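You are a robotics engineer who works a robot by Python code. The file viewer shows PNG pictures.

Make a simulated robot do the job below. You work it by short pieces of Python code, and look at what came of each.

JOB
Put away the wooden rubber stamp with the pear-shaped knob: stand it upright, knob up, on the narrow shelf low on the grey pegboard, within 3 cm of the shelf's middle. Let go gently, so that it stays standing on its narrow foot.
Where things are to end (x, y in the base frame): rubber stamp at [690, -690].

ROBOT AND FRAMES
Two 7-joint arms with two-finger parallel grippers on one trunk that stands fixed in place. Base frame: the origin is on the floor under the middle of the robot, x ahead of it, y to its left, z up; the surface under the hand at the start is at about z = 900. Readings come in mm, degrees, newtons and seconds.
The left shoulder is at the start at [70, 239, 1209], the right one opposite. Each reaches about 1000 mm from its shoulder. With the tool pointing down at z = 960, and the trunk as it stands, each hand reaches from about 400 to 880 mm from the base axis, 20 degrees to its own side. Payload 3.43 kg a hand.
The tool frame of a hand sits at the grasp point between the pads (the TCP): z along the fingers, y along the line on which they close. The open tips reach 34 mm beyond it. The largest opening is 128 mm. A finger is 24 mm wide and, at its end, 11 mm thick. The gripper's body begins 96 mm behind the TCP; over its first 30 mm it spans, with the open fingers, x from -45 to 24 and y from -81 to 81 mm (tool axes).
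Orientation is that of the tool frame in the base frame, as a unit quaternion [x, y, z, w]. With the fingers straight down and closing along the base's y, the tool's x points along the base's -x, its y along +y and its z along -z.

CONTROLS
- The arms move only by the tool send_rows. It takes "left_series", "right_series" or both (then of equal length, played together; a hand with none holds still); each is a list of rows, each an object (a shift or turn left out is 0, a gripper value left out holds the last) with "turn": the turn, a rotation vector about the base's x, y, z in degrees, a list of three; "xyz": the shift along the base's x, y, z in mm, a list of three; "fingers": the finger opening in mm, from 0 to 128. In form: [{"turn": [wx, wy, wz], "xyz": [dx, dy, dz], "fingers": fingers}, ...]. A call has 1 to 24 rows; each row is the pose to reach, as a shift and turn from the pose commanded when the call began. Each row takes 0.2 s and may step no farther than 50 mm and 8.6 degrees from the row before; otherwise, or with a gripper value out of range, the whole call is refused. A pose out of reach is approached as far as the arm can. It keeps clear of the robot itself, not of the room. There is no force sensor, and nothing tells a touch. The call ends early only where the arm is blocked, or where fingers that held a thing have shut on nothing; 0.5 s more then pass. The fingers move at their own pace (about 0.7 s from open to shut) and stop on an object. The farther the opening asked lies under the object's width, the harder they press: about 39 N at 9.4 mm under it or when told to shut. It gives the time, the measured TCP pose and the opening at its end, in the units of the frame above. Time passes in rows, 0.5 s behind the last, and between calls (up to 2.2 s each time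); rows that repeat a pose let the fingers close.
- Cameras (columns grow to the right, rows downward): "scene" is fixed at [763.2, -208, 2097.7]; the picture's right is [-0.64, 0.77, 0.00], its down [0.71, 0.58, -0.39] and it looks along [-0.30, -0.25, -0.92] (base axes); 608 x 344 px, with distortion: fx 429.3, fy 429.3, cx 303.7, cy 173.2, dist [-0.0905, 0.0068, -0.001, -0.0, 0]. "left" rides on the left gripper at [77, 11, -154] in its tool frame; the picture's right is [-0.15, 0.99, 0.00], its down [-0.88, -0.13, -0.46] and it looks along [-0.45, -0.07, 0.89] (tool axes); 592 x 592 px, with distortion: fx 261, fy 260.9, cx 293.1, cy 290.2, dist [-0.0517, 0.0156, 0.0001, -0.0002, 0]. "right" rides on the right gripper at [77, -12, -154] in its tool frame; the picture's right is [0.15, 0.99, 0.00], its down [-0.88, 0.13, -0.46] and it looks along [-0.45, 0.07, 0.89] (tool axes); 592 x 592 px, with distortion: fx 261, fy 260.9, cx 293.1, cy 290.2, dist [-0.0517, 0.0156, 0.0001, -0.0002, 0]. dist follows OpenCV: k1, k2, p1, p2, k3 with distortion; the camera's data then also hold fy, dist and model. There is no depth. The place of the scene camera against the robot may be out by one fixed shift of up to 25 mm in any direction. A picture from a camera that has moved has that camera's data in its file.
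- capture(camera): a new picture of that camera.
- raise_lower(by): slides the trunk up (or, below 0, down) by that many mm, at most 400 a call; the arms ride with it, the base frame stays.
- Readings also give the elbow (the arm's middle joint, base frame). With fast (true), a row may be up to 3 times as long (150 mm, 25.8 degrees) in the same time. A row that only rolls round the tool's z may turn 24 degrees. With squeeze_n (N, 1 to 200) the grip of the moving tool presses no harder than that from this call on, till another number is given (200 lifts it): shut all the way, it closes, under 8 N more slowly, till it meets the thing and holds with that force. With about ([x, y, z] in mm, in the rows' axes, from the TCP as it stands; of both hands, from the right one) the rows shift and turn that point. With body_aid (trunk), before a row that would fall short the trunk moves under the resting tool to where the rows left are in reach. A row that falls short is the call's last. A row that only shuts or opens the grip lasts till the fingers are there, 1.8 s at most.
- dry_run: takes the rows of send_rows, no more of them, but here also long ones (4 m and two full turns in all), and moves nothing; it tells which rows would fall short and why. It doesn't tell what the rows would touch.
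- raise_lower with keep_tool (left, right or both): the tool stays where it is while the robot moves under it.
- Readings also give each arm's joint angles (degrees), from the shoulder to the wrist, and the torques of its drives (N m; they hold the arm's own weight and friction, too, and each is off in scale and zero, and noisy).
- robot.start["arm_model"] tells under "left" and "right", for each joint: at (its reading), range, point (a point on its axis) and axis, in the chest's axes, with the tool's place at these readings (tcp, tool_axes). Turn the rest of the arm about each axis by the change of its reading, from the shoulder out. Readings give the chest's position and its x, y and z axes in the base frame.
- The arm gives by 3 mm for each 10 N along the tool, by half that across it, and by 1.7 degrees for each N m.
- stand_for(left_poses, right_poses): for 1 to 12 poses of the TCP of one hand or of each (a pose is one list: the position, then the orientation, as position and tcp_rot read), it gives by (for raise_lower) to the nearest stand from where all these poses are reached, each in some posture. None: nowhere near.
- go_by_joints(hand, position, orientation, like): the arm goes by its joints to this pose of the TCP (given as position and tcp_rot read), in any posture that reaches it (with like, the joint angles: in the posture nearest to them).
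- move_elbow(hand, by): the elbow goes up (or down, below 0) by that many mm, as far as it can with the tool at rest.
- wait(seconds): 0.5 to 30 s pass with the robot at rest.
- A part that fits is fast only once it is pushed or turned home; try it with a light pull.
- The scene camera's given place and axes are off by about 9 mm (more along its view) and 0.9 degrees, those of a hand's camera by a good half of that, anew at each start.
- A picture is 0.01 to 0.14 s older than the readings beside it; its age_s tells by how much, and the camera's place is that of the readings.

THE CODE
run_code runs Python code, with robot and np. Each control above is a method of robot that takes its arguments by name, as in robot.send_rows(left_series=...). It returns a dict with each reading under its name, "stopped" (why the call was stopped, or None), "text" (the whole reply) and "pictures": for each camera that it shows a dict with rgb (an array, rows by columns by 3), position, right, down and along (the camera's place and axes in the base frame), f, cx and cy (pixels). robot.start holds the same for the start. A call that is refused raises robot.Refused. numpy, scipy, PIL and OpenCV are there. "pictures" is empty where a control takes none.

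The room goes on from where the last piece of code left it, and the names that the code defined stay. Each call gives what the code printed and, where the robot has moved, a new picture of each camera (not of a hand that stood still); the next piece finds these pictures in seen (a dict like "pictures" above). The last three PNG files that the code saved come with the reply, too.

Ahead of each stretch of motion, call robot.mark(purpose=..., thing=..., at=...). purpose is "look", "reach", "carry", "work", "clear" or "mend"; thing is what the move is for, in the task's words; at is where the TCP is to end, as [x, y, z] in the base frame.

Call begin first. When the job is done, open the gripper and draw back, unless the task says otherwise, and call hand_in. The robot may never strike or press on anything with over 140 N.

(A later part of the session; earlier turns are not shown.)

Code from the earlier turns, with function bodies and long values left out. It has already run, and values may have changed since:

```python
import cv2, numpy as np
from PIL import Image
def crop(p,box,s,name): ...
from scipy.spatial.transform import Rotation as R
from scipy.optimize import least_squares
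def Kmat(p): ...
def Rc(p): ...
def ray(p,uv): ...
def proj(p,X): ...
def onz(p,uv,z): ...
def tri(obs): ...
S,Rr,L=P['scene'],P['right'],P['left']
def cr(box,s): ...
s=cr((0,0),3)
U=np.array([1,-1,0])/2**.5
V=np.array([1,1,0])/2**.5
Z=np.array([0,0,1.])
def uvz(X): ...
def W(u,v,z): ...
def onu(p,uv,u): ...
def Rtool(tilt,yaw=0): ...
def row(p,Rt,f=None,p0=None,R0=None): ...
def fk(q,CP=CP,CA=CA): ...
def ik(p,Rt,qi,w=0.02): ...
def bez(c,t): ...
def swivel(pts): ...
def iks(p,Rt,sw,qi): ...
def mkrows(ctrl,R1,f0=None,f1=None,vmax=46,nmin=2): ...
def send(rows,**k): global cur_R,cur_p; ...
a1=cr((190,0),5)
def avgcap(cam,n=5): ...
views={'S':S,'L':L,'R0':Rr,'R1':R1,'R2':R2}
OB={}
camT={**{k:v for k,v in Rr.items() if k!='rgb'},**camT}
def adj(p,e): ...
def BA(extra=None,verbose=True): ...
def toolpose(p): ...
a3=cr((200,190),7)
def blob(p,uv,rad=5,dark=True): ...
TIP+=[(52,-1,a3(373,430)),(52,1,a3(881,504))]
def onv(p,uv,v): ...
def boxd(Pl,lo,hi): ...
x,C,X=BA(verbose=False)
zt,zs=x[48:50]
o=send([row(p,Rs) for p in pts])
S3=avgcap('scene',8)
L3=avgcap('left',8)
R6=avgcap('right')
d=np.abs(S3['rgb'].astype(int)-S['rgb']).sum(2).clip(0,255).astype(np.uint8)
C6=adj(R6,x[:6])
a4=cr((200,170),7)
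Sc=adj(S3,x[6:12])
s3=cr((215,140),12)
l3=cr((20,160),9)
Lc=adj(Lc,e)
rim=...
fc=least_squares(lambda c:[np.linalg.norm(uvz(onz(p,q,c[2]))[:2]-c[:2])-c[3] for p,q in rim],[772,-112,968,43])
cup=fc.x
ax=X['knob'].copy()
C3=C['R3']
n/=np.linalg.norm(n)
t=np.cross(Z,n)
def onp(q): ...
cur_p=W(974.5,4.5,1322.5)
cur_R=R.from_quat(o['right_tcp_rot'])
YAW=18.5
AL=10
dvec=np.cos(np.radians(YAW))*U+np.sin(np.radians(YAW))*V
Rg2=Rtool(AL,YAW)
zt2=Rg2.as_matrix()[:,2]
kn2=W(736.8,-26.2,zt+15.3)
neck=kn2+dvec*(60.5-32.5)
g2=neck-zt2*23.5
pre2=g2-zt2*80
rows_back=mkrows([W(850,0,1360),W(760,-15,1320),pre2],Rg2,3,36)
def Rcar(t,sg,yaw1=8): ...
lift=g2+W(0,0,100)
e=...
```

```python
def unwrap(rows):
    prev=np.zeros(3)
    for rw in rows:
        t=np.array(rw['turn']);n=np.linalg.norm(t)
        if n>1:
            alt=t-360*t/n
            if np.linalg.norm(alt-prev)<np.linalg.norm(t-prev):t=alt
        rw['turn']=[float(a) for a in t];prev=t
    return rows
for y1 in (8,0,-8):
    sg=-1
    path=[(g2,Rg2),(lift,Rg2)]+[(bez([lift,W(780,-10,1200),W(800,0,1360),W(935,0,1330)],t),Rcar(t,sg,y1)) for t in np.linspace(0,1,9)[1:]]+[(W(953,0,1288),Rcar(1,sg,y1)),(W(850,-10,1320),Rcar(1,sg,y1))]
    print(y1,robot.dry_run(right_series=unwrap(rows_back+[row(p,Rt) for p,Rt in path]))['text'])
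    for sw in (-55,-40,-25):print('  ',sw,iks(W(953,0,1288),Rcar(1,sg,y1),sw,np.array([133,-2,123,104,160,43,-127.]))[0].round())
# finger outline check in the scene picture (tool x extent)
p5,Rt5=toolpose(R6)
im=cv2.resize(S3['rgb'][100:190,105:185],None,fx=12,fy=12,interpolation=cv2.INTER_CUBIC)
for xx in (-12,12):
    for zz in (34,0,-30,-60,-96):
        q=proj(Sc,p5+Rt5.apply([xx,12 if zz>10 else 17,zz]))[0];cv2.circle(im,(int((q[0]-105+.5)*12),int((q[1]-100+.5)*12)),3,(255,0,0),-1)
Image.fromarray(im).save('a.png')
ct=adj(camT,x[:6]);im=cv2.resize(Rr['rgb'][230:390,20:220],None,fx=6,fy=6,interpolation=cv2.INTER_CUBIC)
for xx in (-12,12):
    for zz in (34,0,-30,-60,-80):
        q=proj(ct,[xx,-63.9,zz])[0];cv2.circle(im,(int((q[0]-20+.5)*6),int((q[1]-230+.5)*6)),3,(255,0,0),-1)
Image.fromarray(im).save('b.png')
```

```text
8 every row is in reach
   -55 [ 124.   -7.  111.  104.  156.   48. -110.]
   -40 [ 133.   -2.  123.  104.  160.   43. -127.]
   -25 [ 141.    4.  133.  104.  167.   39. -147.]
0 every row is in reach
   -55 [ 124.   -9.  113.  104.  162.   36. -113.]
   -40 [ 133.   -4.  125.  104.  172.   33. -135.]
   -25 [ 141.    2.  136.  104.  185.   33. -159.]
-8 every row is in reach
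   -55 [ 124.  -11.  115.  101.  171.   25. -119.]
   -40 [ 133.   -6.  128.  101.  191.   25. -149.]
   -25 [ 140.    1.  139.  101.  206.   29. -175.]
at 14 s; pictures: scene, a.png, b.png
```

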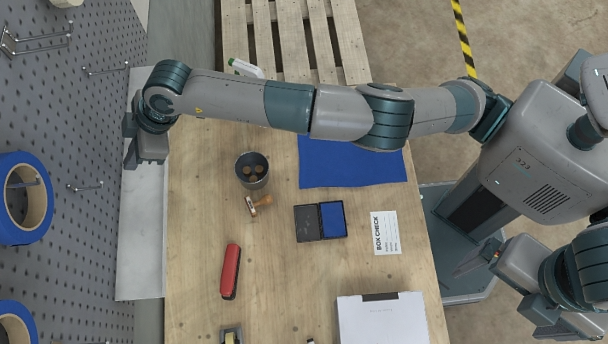

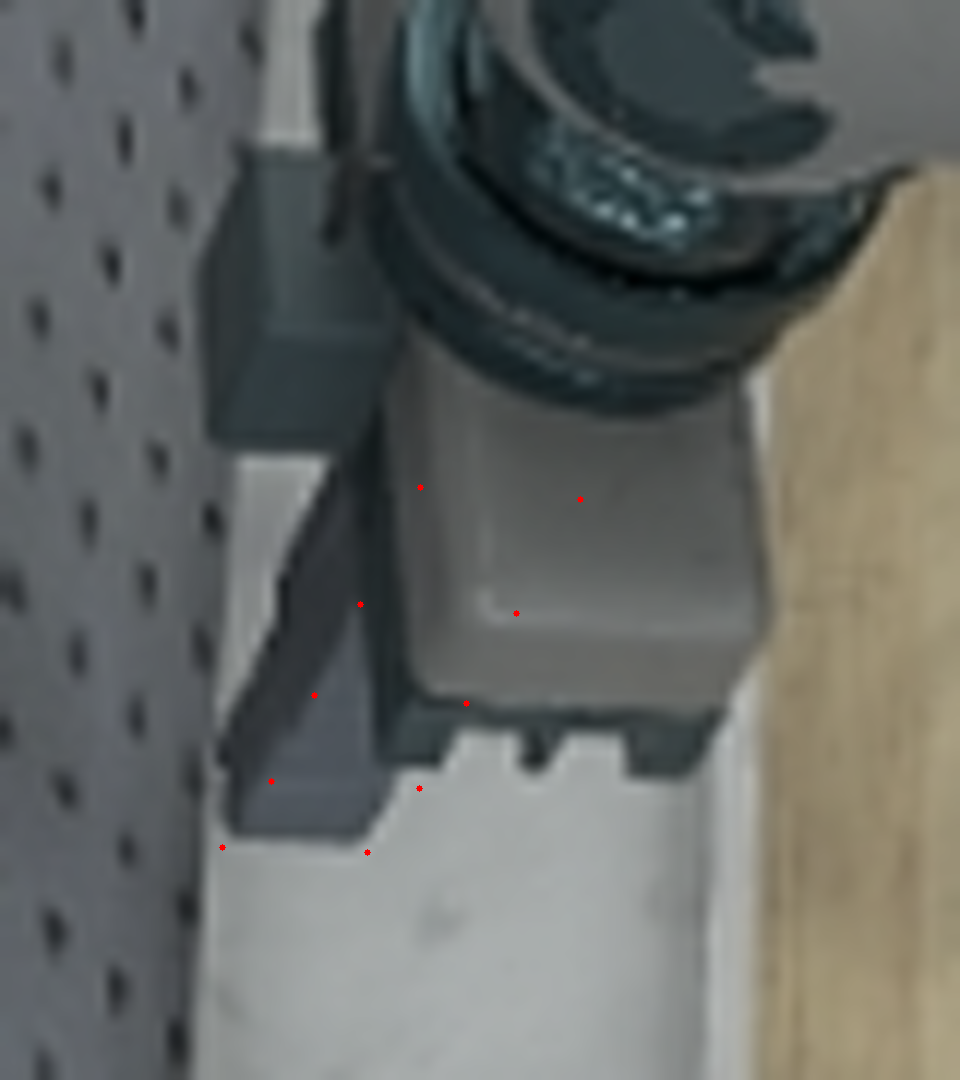

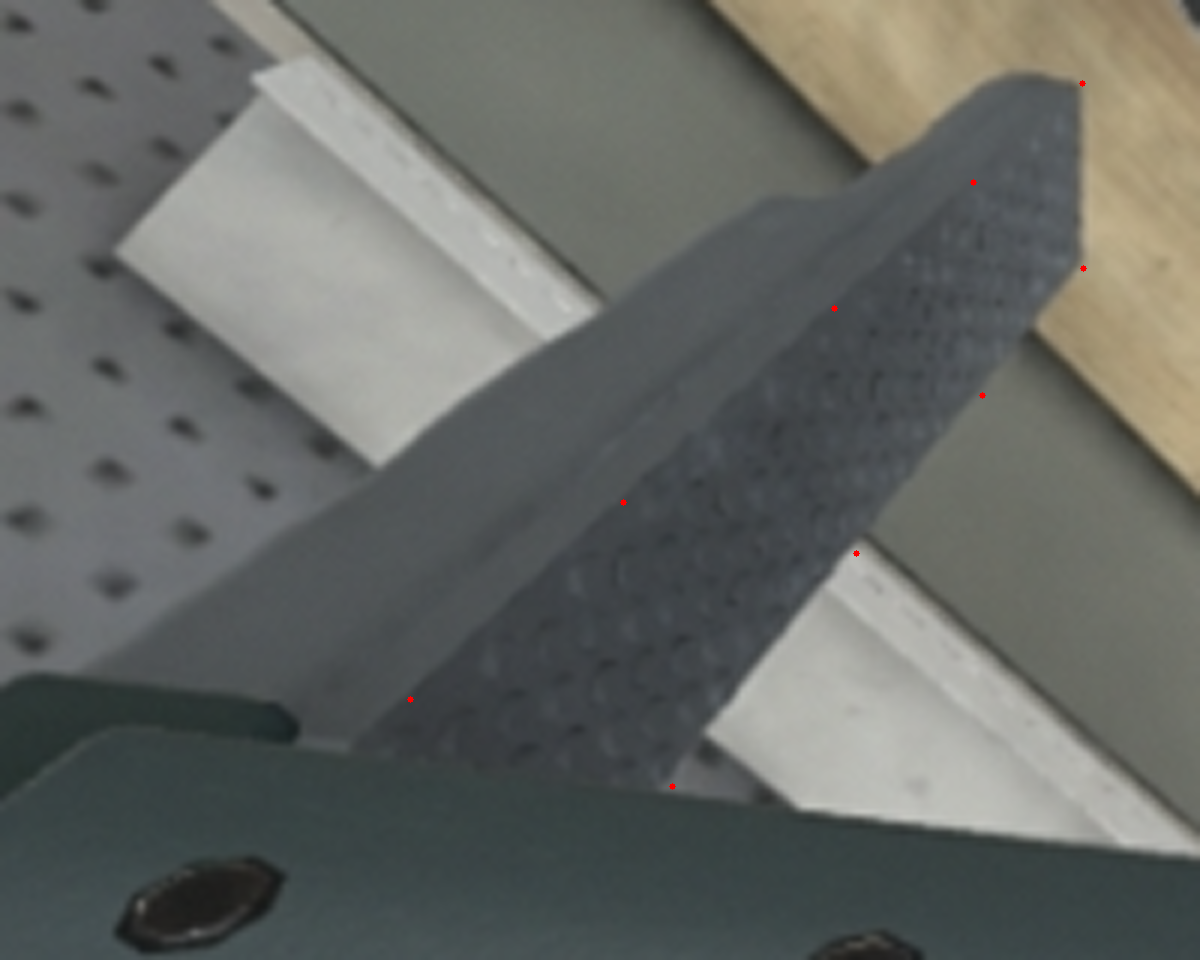

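```python
robot.mark(purpose='mend',thing='wooden rubber stamp',at=[float(v) for v in g2.round()])
for i,rw in enumerate(rows_back): rw['fingers']=float(min(36,14+i*6))
o=send(rows_back)
R7=avgcap('right');print(uvz(toolpose(R7)[0]),(toolpose(R7)[1]*cur_R.inv()).as_rotvec(degrees=True))
crop(R7,(200,170,390,360),7,'a.png')
```

```text
time_s: 16.8
left_position: [521.8, -20.9, 1491.6]
left_tcp_rot: [0.001, 1.0, 0.0, -0.002]
left_grip_width: 127.8
left_joint angles: [147.5, -2.7, -112.8, 44.9, -32.2, 115.0, -131.1]
left_joint torques: [20.02, 6.62, 2.25, -5.1, 0.01, -0.33, 0.0]
left_elbow: [312.9, 190.9, 1561.8]
right_position: [512.1, -542.9, 1018.4]
right_tcp_rot: [0.231, 0.969, -0.02, 0.082]
right_grip_width: 36.5
right_joint angles: [130.2, 0.5, 128.6, 111.1, 66.6, 42.1, 115.4]
right_joint torques: [21.72, -5.01, -5.14, -4.09, 0.0, -0.08, -0.17]
right_elbow: [413.0, -270.3, 1465.4]
right joints allow a turn about the tool's z of: [60.0, -320.0]
trunk travel left (down, up): [-689.0, 251.0]
chest position: [4.6, -1.2, 1207.8]
chest axes: [[1.0, 0.0, -0.0037], [0.0, 1.0, 0.001], [0.0037, -0.001, 1.0]]
stopped None cmd [ 746.3  -23.  1013.7] meas [ 746.   -21.8 1018.4] rot err [ 0.1   0.3  -0.32]
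[array([ 414.3, -506.1, 1157.2]), array([ 414.3, -506.1, 1157.2])]
[ 744.29926888  -21.88665564 1018.63732981] [-0.0050382   0.16347645 -0.37565038]
at 17 s; pictures: scene, right, a.png
```

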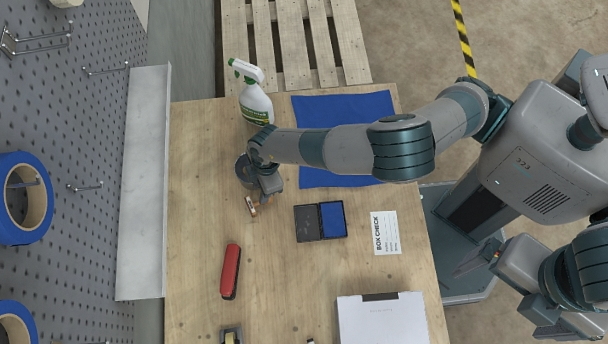

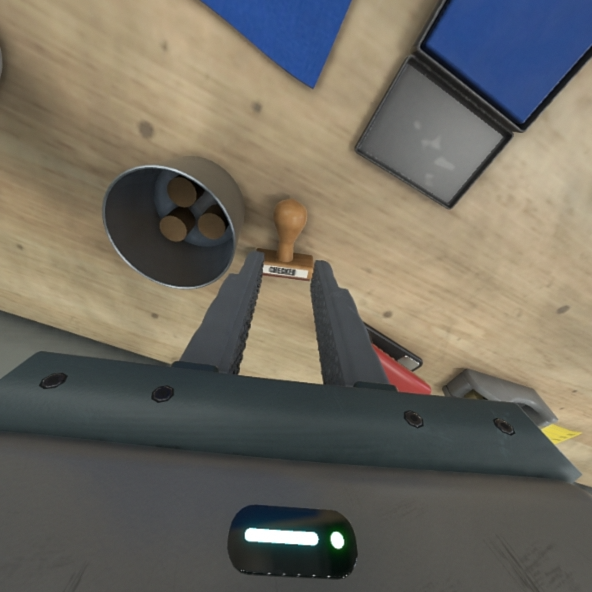

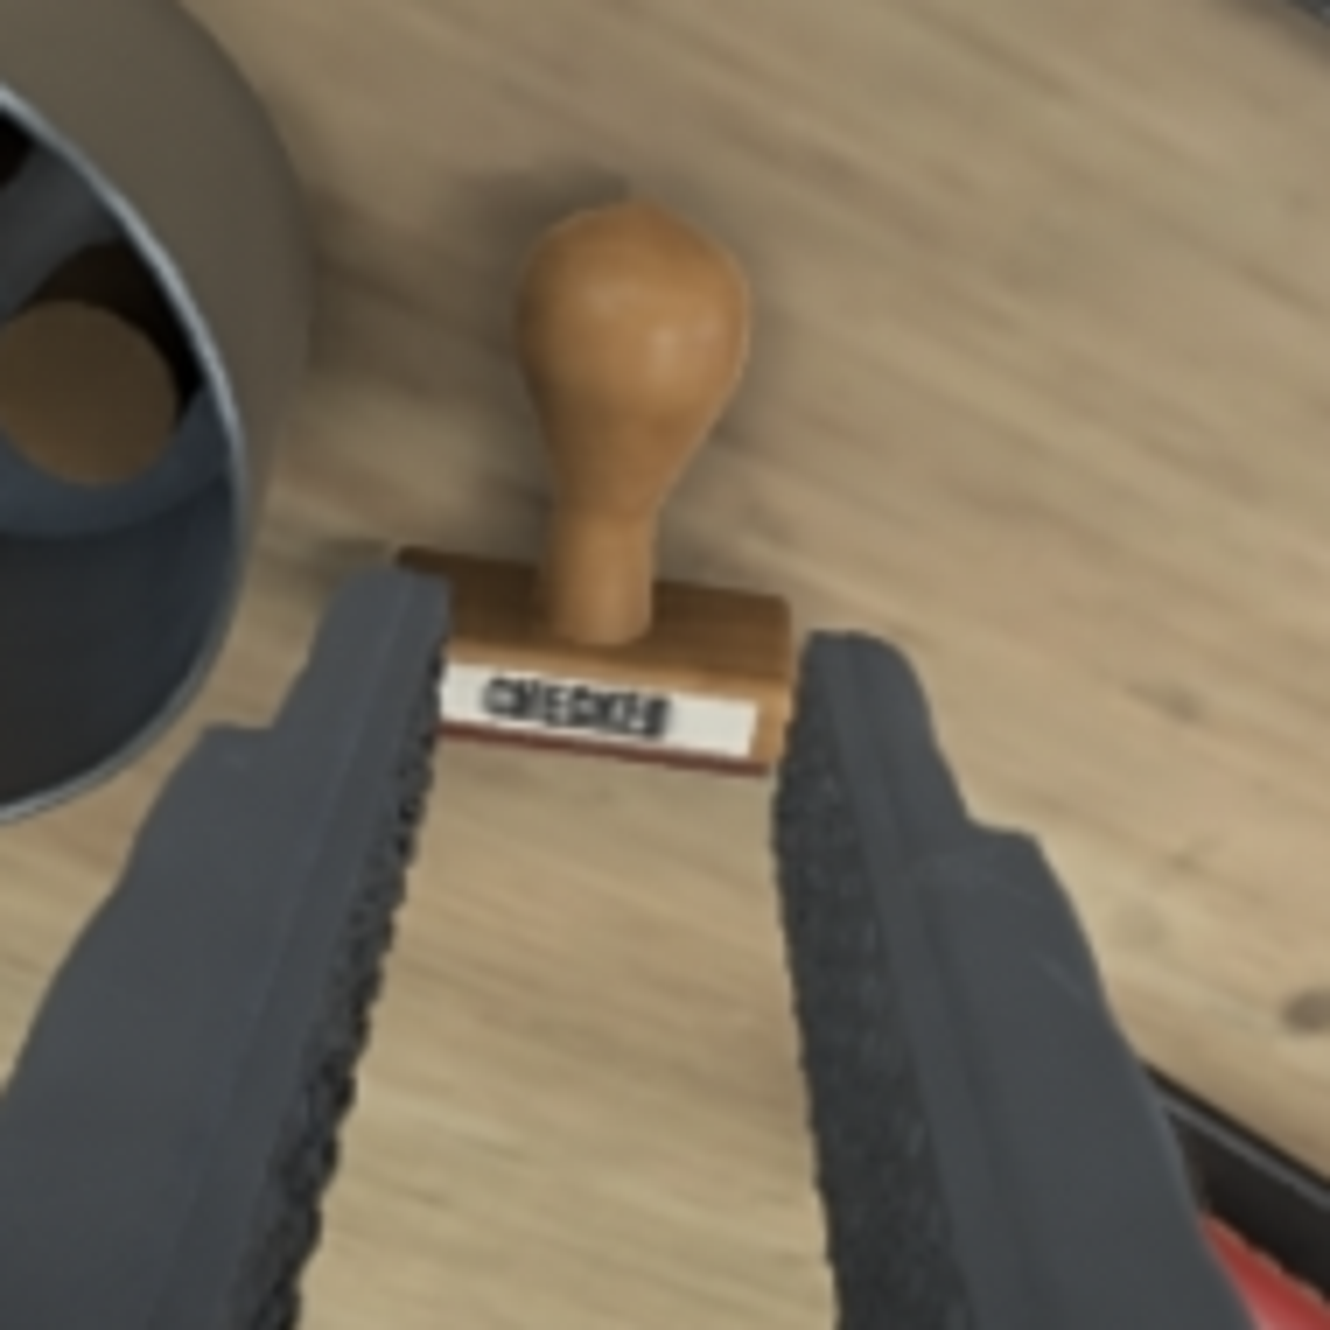

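```python
views['R7']=R7;C7=adj(R7,x[:6])
for k,rad,dk in (('knot1',12,True),('knot2',9,True),('tk6',9,True),('ink',6,False),('tk3',5,True),('tk5',7,True),('tk4',6,True)):
    q=proj(C7,X[k])[0]
    if 12<q[0]<580:
        b=blob(R7,q,rad,dk);print(k,q.round(1),np.round(b,1))
        if np.linalg.norm(q-b)<2.5:OB[k]['R7']=b
TIP+=[(36.5,-1,a4(449,578)),(36.5,1,a4(806,633))]
x,C,X=BA(verbose=False);zt,zs=x[18+6*6:20+6*6];C7=C['R7']
kn2=onz(C7,a4(633,321),zt+15.4);print('knob',uvz(kn2))
A=onz(C7,a4(445,661),zt+28);B=onz(C7,a4(758,702),zt+28);print(uvz(A),uvz(B),'yaw',np.degrees(np.arctan2(-(B-A)@U,(B-A)@V)))
A2=onz(C7,a4(440,733),zt+27);B2=onz(C7,a4(768,776),zt+27);print(uvz(A2),uvz(B2),'yaw',np.degrees(np.arctan2(-(B2-A2)@U,(B2-A2)@V)))
A3=onz(C7,a4(398,546),zt+1);B3=onz(C7,a4(788,597),zt+1);print(uvz(A3),uvz(B3),'yaw',np.degrees(np.arctan2(-(B3-A3)@U,(B3-A3)@V)))
nb=onz(C7,a4(599,595),zt+14.3)
yv=np.cross(Z,dvec)
for nme,pp in (('labtop',A),('labtopL',B),('rubber',A2),('rubberL',B2),('foottop',A3),('foottopL',B3),('neck',nb),('g2',g2),('neckaim',neck)):print(nme,round((pp-kn2)@dvec,1),round((pp-kn2)@yv,1))
print('cup rim',[ (round((onz(C7,a4(*q),968)-kn2)@dvec,1),round((onz(C7,a4(*q),968)-kn2)@yv,1)) for q in [(247,500),(228,390),(190,290)]])
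```

```text
knot1 [146.7 131.6] [145.7 129.6]
knot2 [257.3 109.6] [256.7 107.5]
tk6 [561.9 309.4] [562.1 309.4]
ink [416.7 126.3] [417. 125.]
tk3 [233.6 293.1] [240.9 305.7]
tk5 [387.  314.6] [386.9 314.2]
tk4 [155.6 316.1] [154.2 315.1]
rms 0.62
[[ 4.16  0.71 10.27 -0.63 -0.24  0.15]
 [18.85 -0.92 15.48  0.65  0.18 -0.21]
 [ 0.36  3.22  1.77  0.48 -0.12  0.11]
 [-0.04  0.5  -0.18  0.04  0.09  0.05]
 [ 0.33 -0.43 -0.93 -0.08  0.   -0.  ]
 [ 0.11 -0.09 -0.02 -0.01 -0.04  0.04]
 [-0.26  0.42 -0.34  0.01 -0.    0.  ]
 [-0.5  -0.52  0.61 -0.05 -0.   -0.22]
 [ 0.26  0.28  0.46  0.05 -0.05  0.07]]
zt zs tx tz [ 898.5 1256.7   11.4   32.1] [1.4 1.4 1.2 1.2] dz 358.2 0.95
knob [736.74192861 -26.63906903 913.91655225]
[788.92710196 -30.01482951 926.51655225] [774.44218453  12.42867885 926.51655225] yaw 18.843501138156793
[801.10266091 -25.79987778 925.51655225] [785.55092816  20.19495079 925.51655225] yaw 18.681380327831892
[789.71067243 -40.92133697 899.51655225] [770.05301725  15.95472279 899.51655225] yaw 19.06630947550859
labtop 48.4 -19.8
labtopL 48.1 25.1
rubber 61.3 -19.6
rubberL 61.1 28.9
foottop 45.7 -30.4
foottopL 45.1 29.8
neck 42.1 0.7
g2 24.1 0.4
neckaim 28.2 0.4
cup rim [(np.float64(6.2), np.float64(-39.8)), (np.float64(-6.3), np.float64(-42.0)), (np.float64(-16.6), np.float64(-46.0))]
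at 17 s; pictures: none, as the robot has not moved
```

```python
cur_p=W(747,-22.5,1017.5)
YAW=18.8
dvec=np.cos(np.radians(YAW))*U+np.sin(np.radians(YAW))*V;yv=np.cross(Z,dvec)
Rg2=Rtool(AL,YAW+0.2);zt2=Rg2.as_matrix()[:,2]
neck=kn2+dvec*28.8;neck[2]=zt+14.4
g2=neck-zt2*23.5;print(uvz(g2))
rows=[row(cur_p+(g2-cur_p)*t,Rg2,33) for t in (0.2,0.52,0.8,0.94,1)]
robot.mark(purpose='mend',thing='wooden rubber stamp',at=[float(v) for v in g2.round()])
o=send(rows)
R8=avgcap('right');print(uvz(toolpose(R8)[0]),(toolpose(R8)[1]*cur_R.inv()).as_rotvec(degrees=True))
crop(R8,(200,150,390,340),7,'a.png')
```

```text
[760.14701923 -18.68637345 936.05953445]
time_s: 18.2
left_position: [521.7, -21.2, 1491.7]
left_tcp_rot: [0.001, 1.0, 0.0, -0.002]
left_grip_width: 127.8
left_joint angles: [147.5, -2.6, -112.8, 45.1, -32.2, 114.9, -131.0]
left_joint torques: [20.07, 7.53, 2.37, -4.29, 0.06, -0.44, 0.09]
left_elbow: [311.9, 187.7, 1563.1]
right_position: [522.1, -548.5, 935.9]
right_tcp_rot: [0.227, 0.97, -0.02, 0.083]
right_grip_width: 33.4
right_joint angles: [119.6, 2.6, 130.7, 108.7, 80.3, 41.1, 106.0]
right_joint torques: [22.83, -4.91, -6.08, -3.56, 0.04, 0.0, -0.17]
right_elbow: [453.5, -285.0, 1402.8]
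right joints allow a turn about the tool's z of: [60.0, -290.0]
trunk travel left (down, up): [-689.0, 251.0]
chest position: [4.7, -1.2, 1208.6]
chest axes: [[1.0, 0.0, -0.0038], [0.0, 1.0, 0.001], [0.0038, -0.001, 1.0]]
stopped None cmd [760.1 -18.7 936.1] meas [757.  -18.7 935.9] rot err [ 0.03  0.21 -0.35]
[array([ 424.4, -512.9, 1072.6]), array([ 424.4, -512.9, 1072.6])]
[755.31135293 -18.41469871 933.76615542] [ 0.15585322  0.26644182 -0.23894135]
at 18 s; pictures: scene, right, a.png
```

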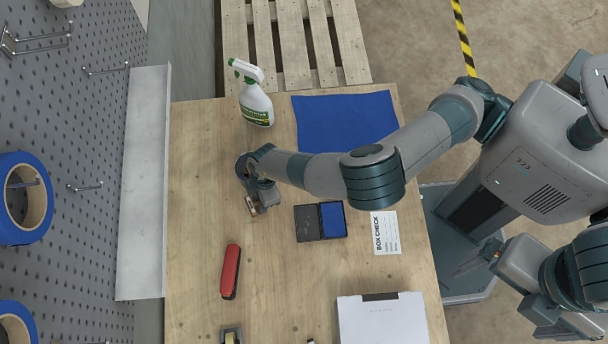

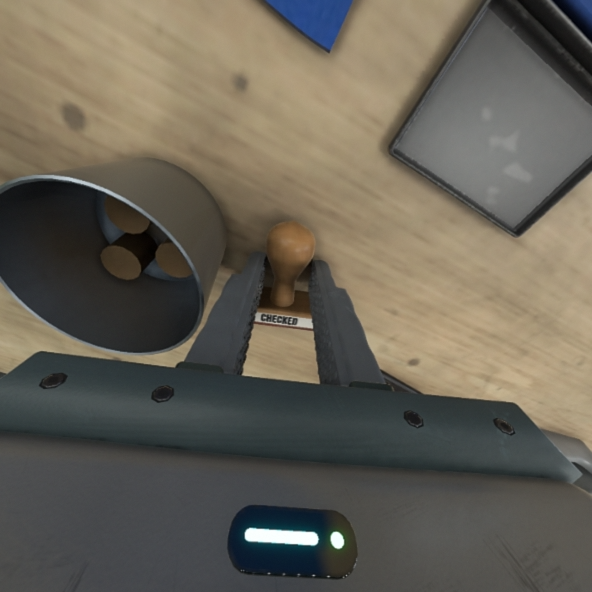

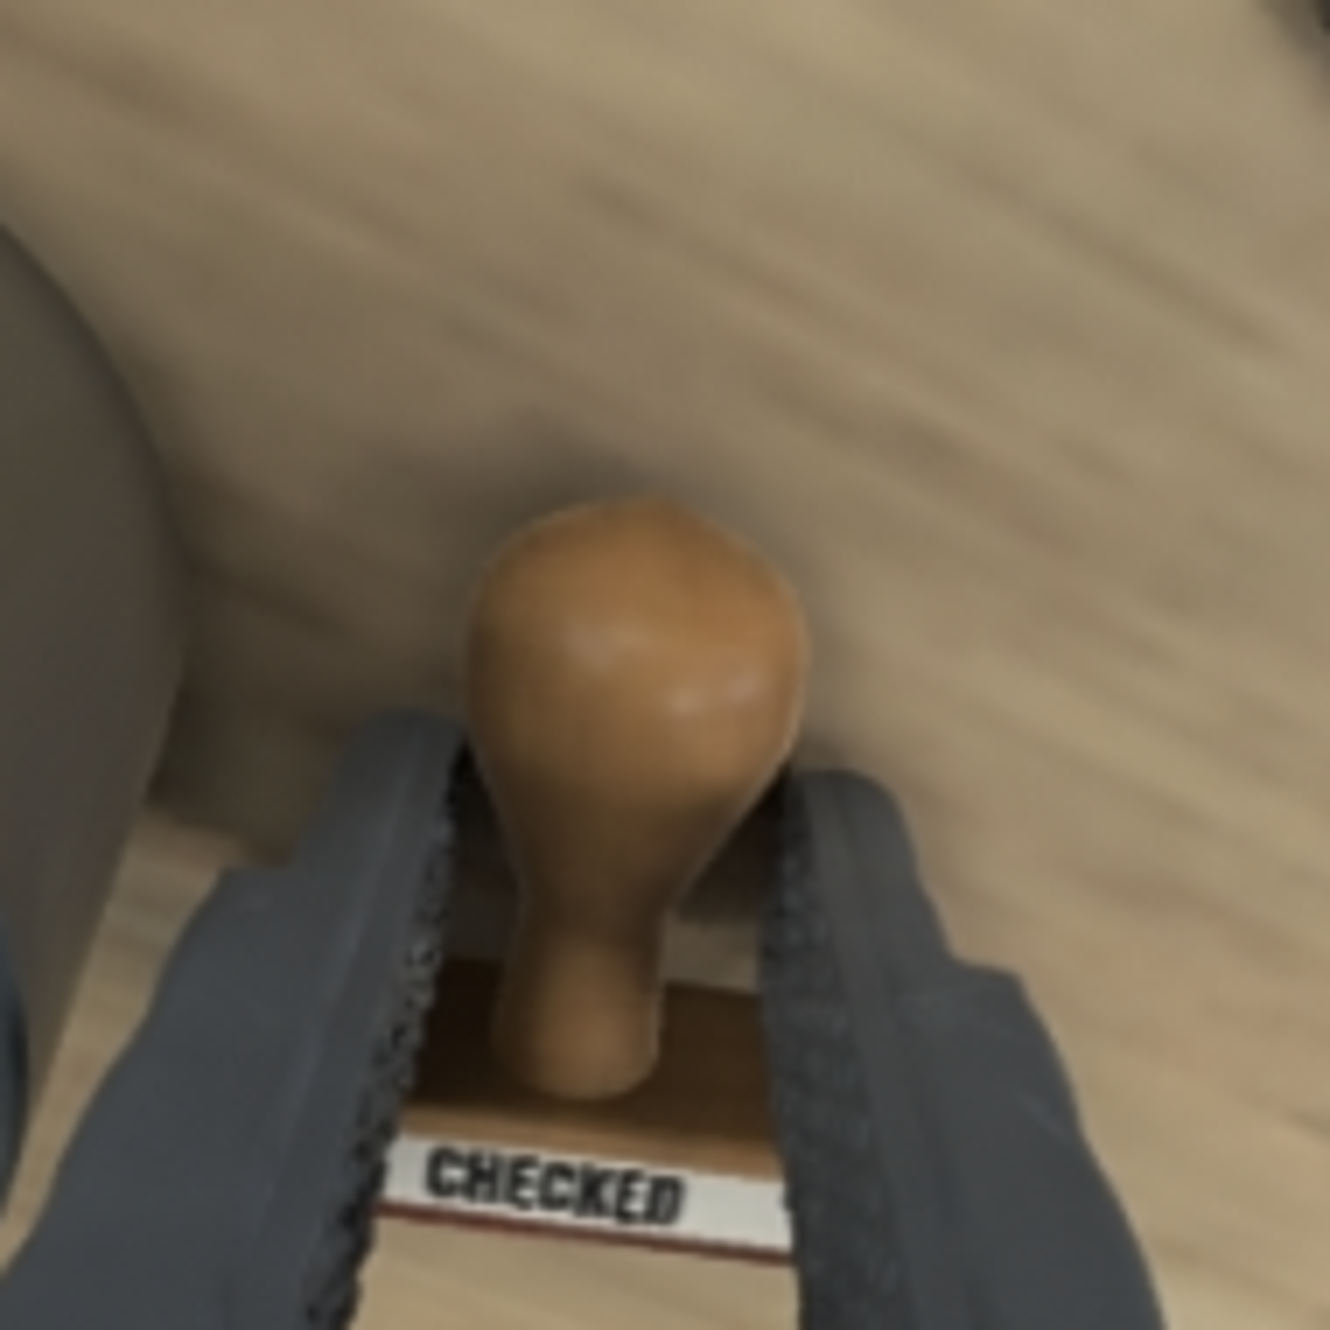

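```python
a8=cr((200,150),7)
views['R8']=R8;C8=adj(R8,x[:6])
for k,rad,dk in (('knot1',20,True),('knot2',14,True),('ink',9,False),('tk5',8,True)):
    q=proj(C8,X[k])[0];b=blob(R8,q,rad,dk);print(k,q.round(1),np.round(b,1))
    if np.linalg.norm(q-b)<3.5:OB[k]['R8']=b
OB['kn2']={'R7':a4(633,321),'R8':a8(636,662)}
OB['txtC']={'R7':a4(485,700),'R8':a8(426,1172)}
OB['txtD']={'R7':a4(670,718),'R8':a8(683,1202)}
x,C,X=BA(verbose=False);zt,zs=x[18+6*7:20+6*7];C8=C['R8']
p8,Rt8=toolpose(R8);kn2=onz(C8,a8(636,662),zt+15.4)
print(uvz(X['kn2']),uvz(kn2),uvz(X['txtC']),uvz(X['txtD']),'knob in tool',Rt8.inv().apply(kn2-p8))
for nme,pp in (('foottop',onz(C8,a8(690,986),zt+1)),('rubber',onz(C8,a8(590,1240),zt+27)),('tipfoot',p8+Rt8.apply([-12,0,34])),('edge',p8+Rt8.apply([12,0,20]))):print(nme,round((pp-kn2)@dvec,1),round((pp-kn2)@yv,1),round(pp[2]-zt,1))
```

```text
knot1 [ 70.2 118.4] [ 73.2 116.8]
knot2 [238.5  84.7] [240.1  83.2]
ink [485.8 115.4] [486.1 114. ]
tk5 [412.1 363.7] [412.8 362. ]
rms 0.61
[[ 4.16  0.6   9.25 -0.66 -0.27  0.14]
 [19.45 -1.43 14.5   0.65  0.16 -0.18]
 [ 0.75  3.02  1.43  0.43 -0.13  0.1 ]
 [ 0.01  0.5  -0.13  0.04  0.07  0.05]
 [ 0.4  -0.41 -0.93 -0.07 -0.01 -0.01]
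 [ 0.21 -0.21 -0.05 -0.02 -0.05  0.03]
 [-0.11  0.19 -0.34 -0.   -0.02 -0.01]
 [-0.57 -0.49  0.73 -0.04  0.01 -0.22]
 [ 0.41 -0.06  0.76  0.02 -0.05  0.07]
 [-0.44  0.72 -0.42  0.03  0.05  0.02]]
zt zs tx tz [ 898.4 1256.8   12.    31.4] [1.3 1.4 1.1 1.3] dz 358.4 0.91
[736.72310993 -26.38807015 911.00051762] [735.42373067 -26.94030076 913.82773761] [791.39269277 -22.39662159 926.24413835] [780.42480238   1.81414842 928.69255635] knob in tool [24.62166334 -1.68421968 16.02126751]
foottop 45.9 12.3 1.0
rubber 61.9 4.3 27.0
tipfoot 39.1 1.7 3.8
edge 13.1 1.7 13.6
at 18 s; pictures: none, as the robot has not moved
```

```python
tgt=cur_p+dvec*3.8-yv*1.3+Z*0.5
o=send([row(tgt,cur_R,30),row(tgt,cur_R,30),row(tgt,cur_R,0)],squeeze_n=25)
R9=avgcap('right');print(uvz(toolpose(R9)[0]),(toolpose(R9)[1]*cur_R.inv()).as_rotvec(degrees=True))
crop(R9,(200,150,390,340),7,'a.png')
```

```text
time_s: 19.8
left_position: [522.0, -21.4, 1491.4]
left_tcp_rot: [0.001, 1.0, 0.0, -0.002]
left_grip_width: 127.8
left_joint angles: [147.4, -2.7, -112.8, 45.0, -32.2, 114.9, -131.1]
left_joint torques: [20.51, 7.47, 2.35, -4.4, 0.0, -0.32, 0.04]
left_elbow: [309.9, 190.9, 1562.5]
right_position: [524.3, -550.3, 935.3]
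right_tcp_rot: [0.227, 0.97, -0.02, 0.083]
right_grip_width: 19.8
right_joint angles: [119.2, 2.7, 130.4, 107.9, 79.8, 41.5, 106.7]
right_joint torques: [22.37, -3.79, -5.04, -3.53, 0.29, -0.35, -0.11]
right_elbow: [454.1, -284.0, 1398.5]
right joints allow a turn about the tool's z of: [60.0, -290.0]
trunk travel left (down, up): [-689.0, 251.0]
chest position: [4.4, -2.5, 1209.8]
chest axes: [[1.0, 0.0, -0.0036], [0.0, 1.0, 0.001], [0.0036, -0.001, 1.0]]
stopped None cmd [764.2 -18.7 936.6] meas [759.9 -18.4 935.3] rot err [ 0.03  0.21 -0.35]
[array([ 427.8, -516.6, 1073.6]), array([ 427.8, -516.6, 1073.6])]
[760.44451806 -18.72897306 934.80887817] [ 0.12800378  0.25092291 -0.28882633]
at 20 s; pictures: scene, right, a.png
```

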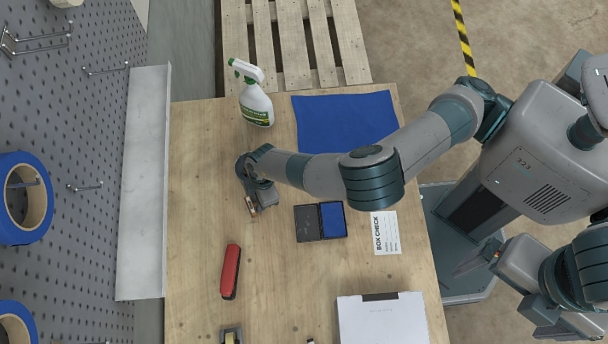

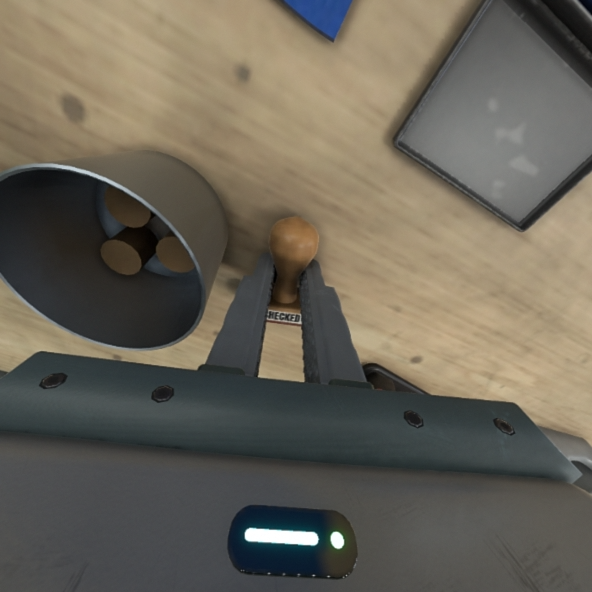

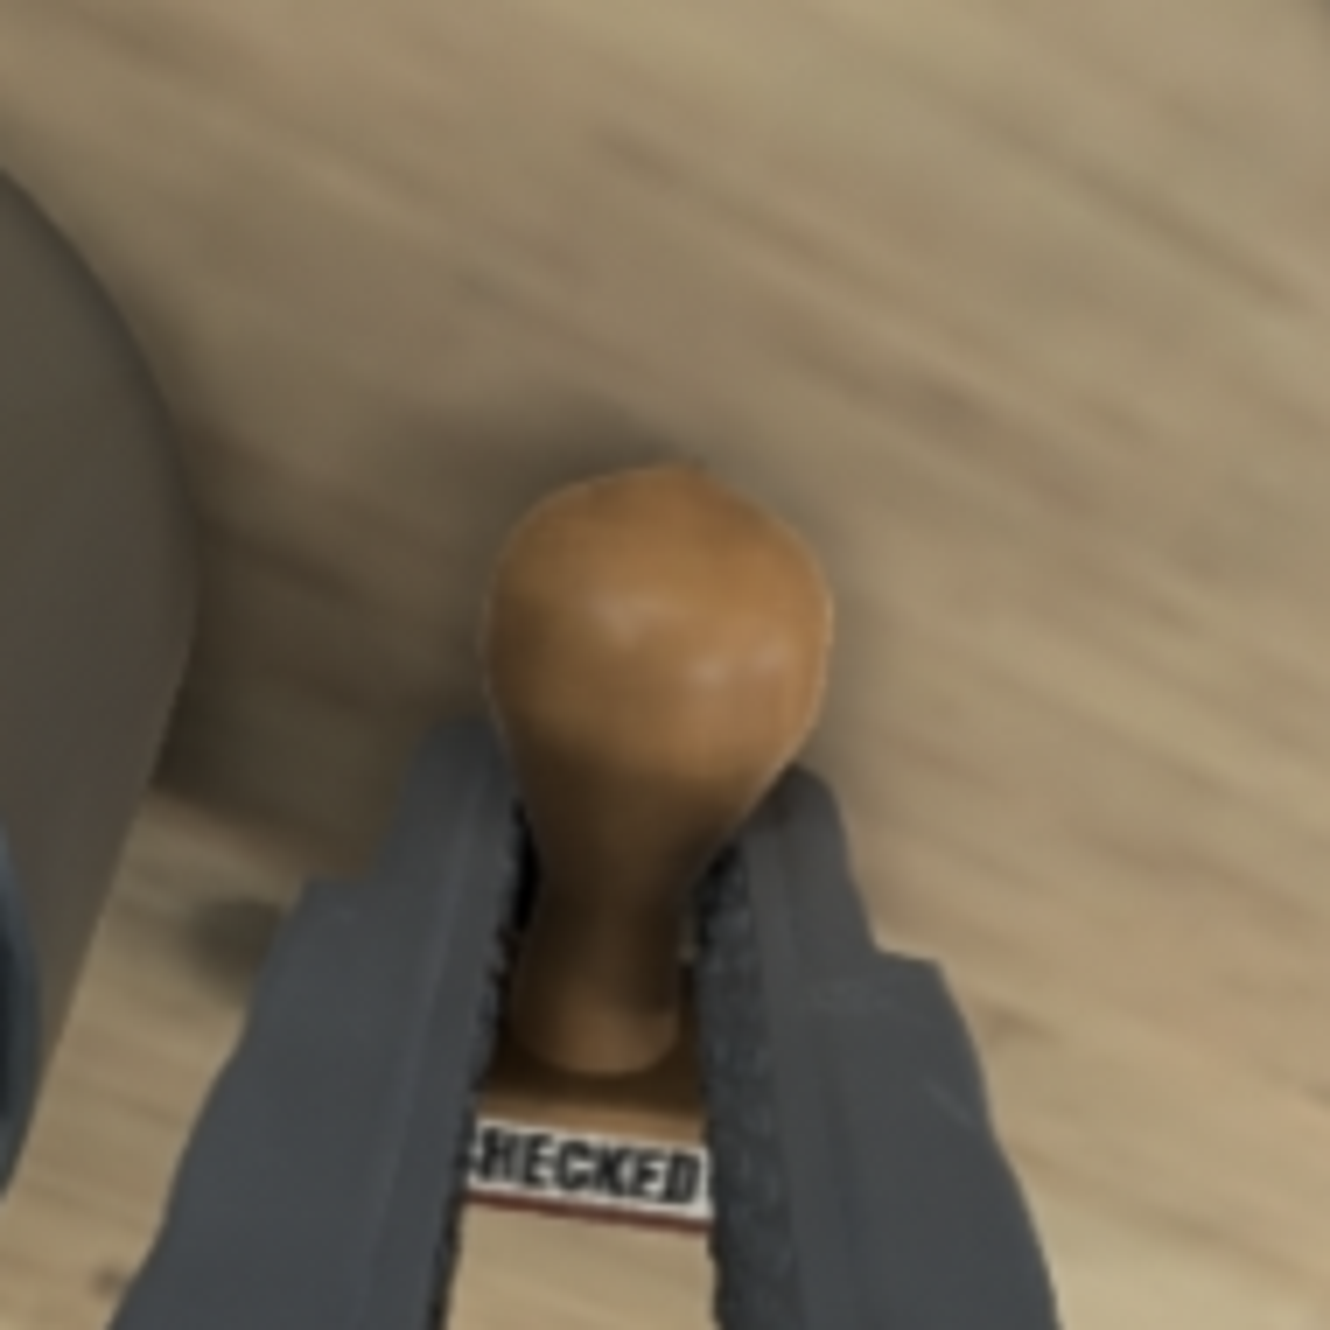

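```python
cur_p=W(761.5,-18.7,934.8)
Y1=12;T1=78.8
def Rcar(t): return Rtool(AL+(T1-AL)*t,19+(Y1-19)*t)*R.from_rotvec([0,0,-np.pi*t])
p_l=[cur_p+W(-1,0,12),cur_p+W(-2,1,45),cur_p+W(-2,3,85)]
w=np.r_[0.55,np.ones(19),0.55,0.55,1,1,1,0.55];tt=np.cumsum(w)/w.sum()
ctrl=[p_l[-1],W(770,-10,1220),W(770,-5,1350),W(870,-10,1340)]
poses=[(p,Rg2) for p in p_l]+[(bez(ctrl,t),Rcar(t)) for t in tt]
rowsA=unwrap([row(p,Rt) for p,Rt in poses[:24]])
print([round(np.degrees((b[1]*a[1].inv()).magnitude()),1) for a,b in zip(poses,poses[1:])])
print([round(np.linalg.norm(np.subtract(b['turn'],a['turn'])),1) for a,b in zip(rowsA,rowsA[1:])])
print(uvz(np.array([p for p,_ in poses])).round()[::2],uvz(poses[23][0]))
d=robot.dry_run(right_series=unwrap([row(p,Rt) for p,Rt in poses[::2]+[(W(955,-4,1330),Rcar(1)),(W(955,-4,1290),Rcar(1)),(W(850,-25,1315),Rcar(1))]]));print(d['text'])
d2=robot.dry_run(right_series=rowsA);print(d2['text'])
if 'every row' in d['text'] and 'every row' in d2['text']:
    robot.mark(purpose='carry',thing='wooden rubber stamp',at=[float(v) for v in W(956,-4,1294).round()])
    o=send(rowsA)
    R10=avgcap('right');print(uvz(toolpose(R10)[0]),(toolpose(R10)[1]*cur_R.inv()).as_rotvec(degrees=True))
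    crop(R10,(200,150,390,340),7,'a.png')
```

```text
[np.float64(0.0), np.float64(0.0), np.float64(4.2), np.float64(7.7), np.float64(7.7), np.float64(7.7), np.float64(7.7), np.float64(7.7), np.float64(7.7), np.float64(7.7), np.float64(7.7), np.float64(7.7), np.float64(7.8), np.float64(7.8), np.float64(7.8), np.float64(7.8), np.float64(7.8), np.float64(7.8), np.float64(7.8), np.float64(7.8), np.float64(7.8), np.float64(7.8), np.float64(4.3), np.float64(4.3), np.float64(7.9), np.float64(7.9), np.float64(7.9), np.float64(4.4)]
[np.float64(0.0), np.float64(0.0), np.float64(4.2), np.float64(7.7), np.float64(7.7), np.float64(7.7), np.float64(7.7), np.float64(7.7), np.float64(7.7), np.float64(7.7), np.float64(7.8), np.float64(7.8), np.float64(7.8), np.float64(7.8), np.float64(7.9), np.float64(7.9), np.float64(8.0), np.float64(8.0), np.float64(8.1), np.float64(8.2), np.float64(8.4), np.float64(8.5), np.float64(4.8)]
[[ 760.  -19.  947.]
 [ 759.  -16. 1020.]
 [ 761.  -15. 1057.]
 [ 764.  -13. 1103.]
 [ 766.  -12. 1146.]
 [ 770.  -11. 1185.]
 [ 774.  -10. 1220.]
 [ 779.   -9. 1251.]
 [ 787.   -8. 1278.]
 [ 796.   -8. 1300.]
 [ 808.   -8. 1318.]
 [ 823.   -8. 1331.]
 [ 832.   -8. 1336.]
 [ 852.   -9. 1340.]
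 [ 870.  -10. 1340.]] [ 827.24728287   -8.27456087 1333.36655397]
every row is in reach
every row is in reach
time_s: 25.2
left_position: [521.9, -21.3, 1491.4]
left_tcp_rot: [0.001, 1.0, 0.0, -0.002]
left_grip_width: 127.8
left_joint angles: [147.4, -2.7, -112.8, 44.8, -32.2, 115.0, -131.1]
left_joint torques: [20.67, 7.74, 2.75, -4.23, 0.04, -0.37, 0.09]
left_elbow: [308.3, 187.3, 1560.0]
right_position: [579.8, -590.6, 1331.4]
right_tcp_rot: [0.712, -0.432, 0.554, 0.005]
right_grip_width: 19.8
right_joint angles: [145.2, -13.7, 113.9, 118.8, 124.7, 45.2, -73.6]
right_joint torques: [17.69, -3.9, -5.77, -6.4, 0.66, 0.4, -0.12]
right_elbow: [322.5, -168.7, 1550.5]
right joints allow a turn about the tool's z of: [300.0, -170.0]
trunk travel left (down, up): [-689.0, 251.0]
chest position: [4.3, -2.4, 1209.3]
chest axes: [[1.0, 0.0, -0.0035], [0.0, 1.0, 0.0009], [0.0035, -0.0009, 1.0]]
stopped None cmd [ 827.2   -8.3 1333.4] meas [ 827.6   -7.6 1331.4] rot err [ 0.12 -0.22 -0.04]
[array([ 467.3, -556.1, 1458.2]), array([ 467.3, -556.1, 1458.2])]
[ 828.12487513   -8.6894363  1331.91597129] [ 0.04465437 -0.15895728 -0.08064798]
at 25 s; pictures: scene, right, a.png
```

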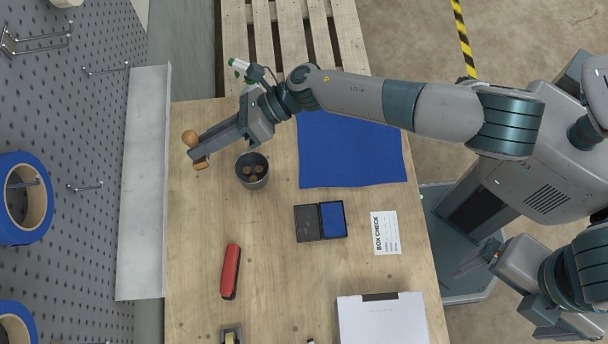

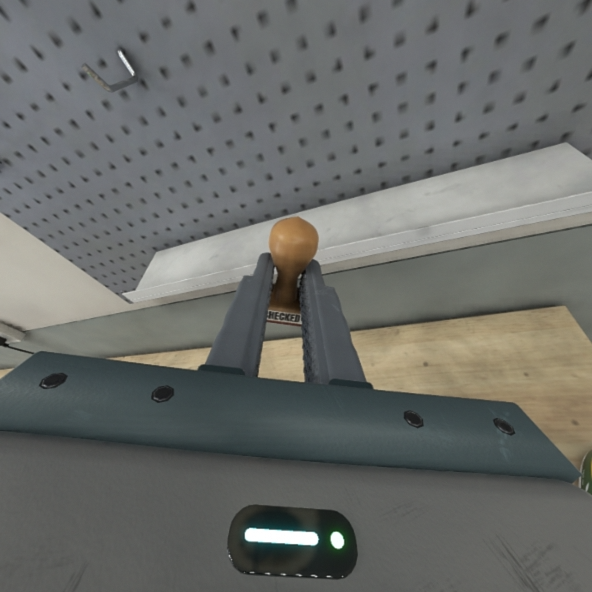

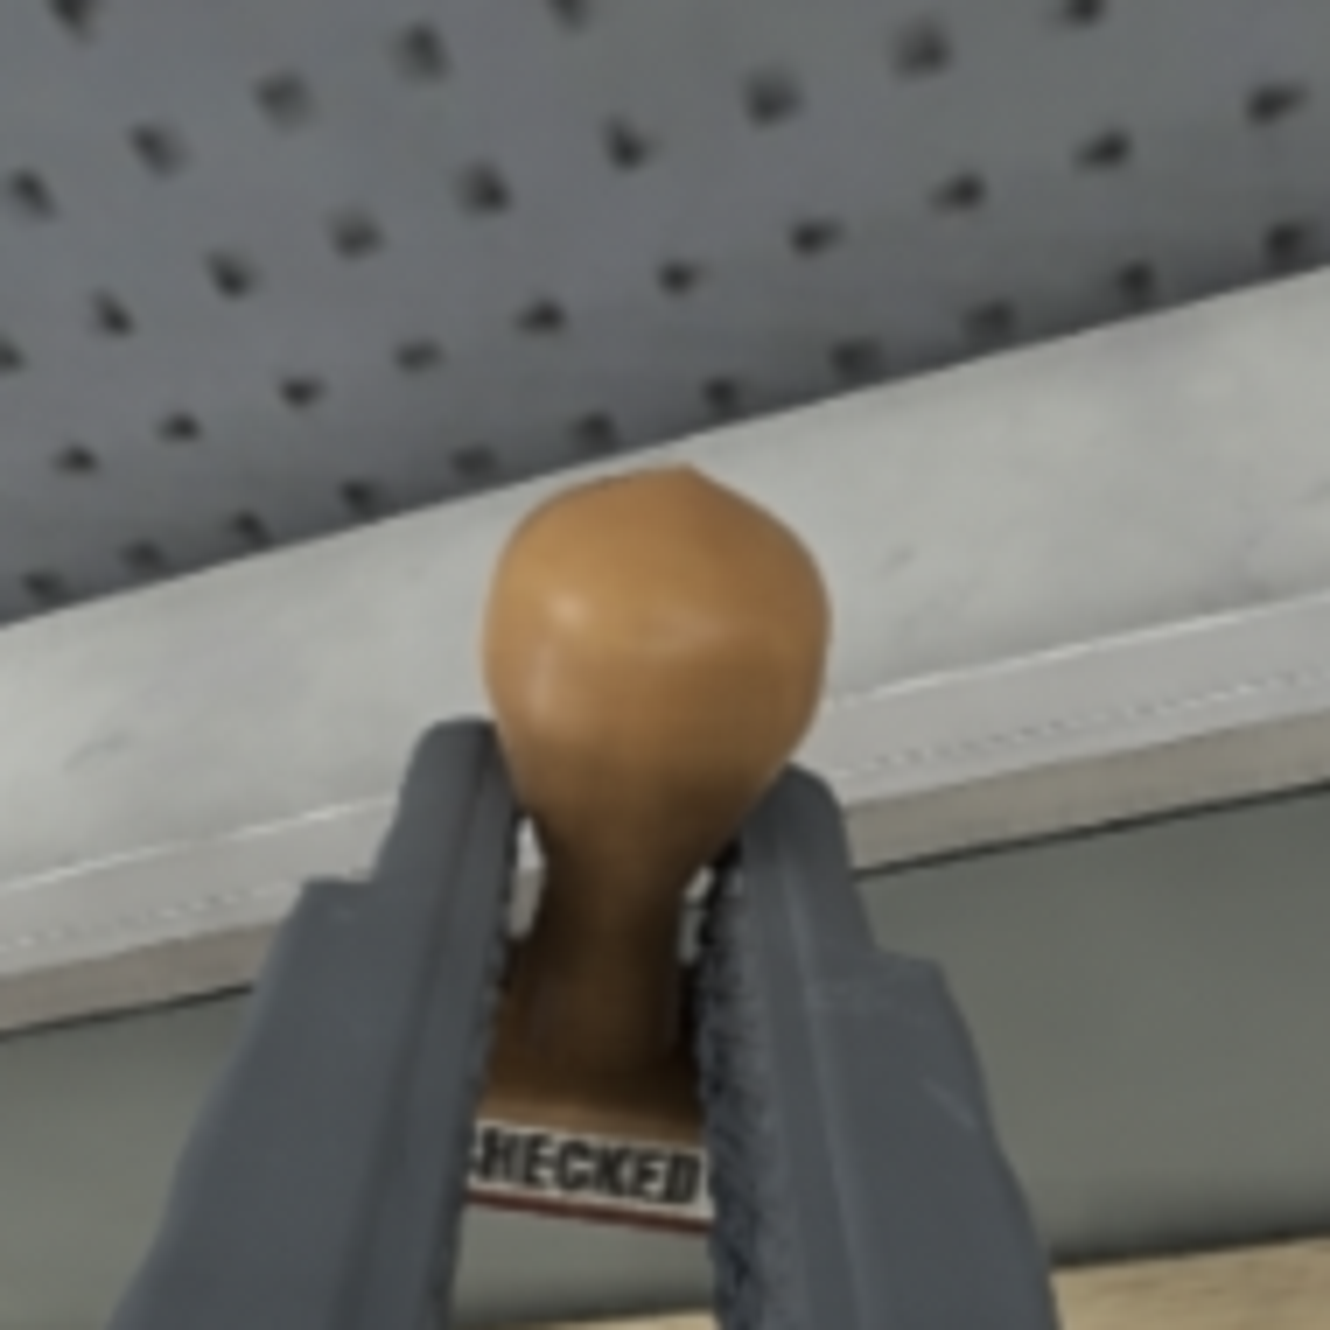

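```python
S4=avgcap('scene',8)
crop(R10,(100,230,200,330),10,'a.png');crop(R10,(492,110,592,330),6,'b.png');crop(S4,(170,115,240,185),14,'c.png')
C10=adj(R10,x[:6])
for k in ('shL','shR','lipL','tkc'):print(k,proj(C10,X[k]))
```

```text
[array([ 763.2, -208. , 2097.7]), array([ 763.2, -208. , 2097.7])]
shL [[154.80975208 252.40931645]]
shR [[562.21975752 143.85943544]]
lipL [[120.78067455 294.16028871]]
tkc [[562.22640137 305.33791375]]
at 25 s; pictures: a.png, b.png, c.png
```

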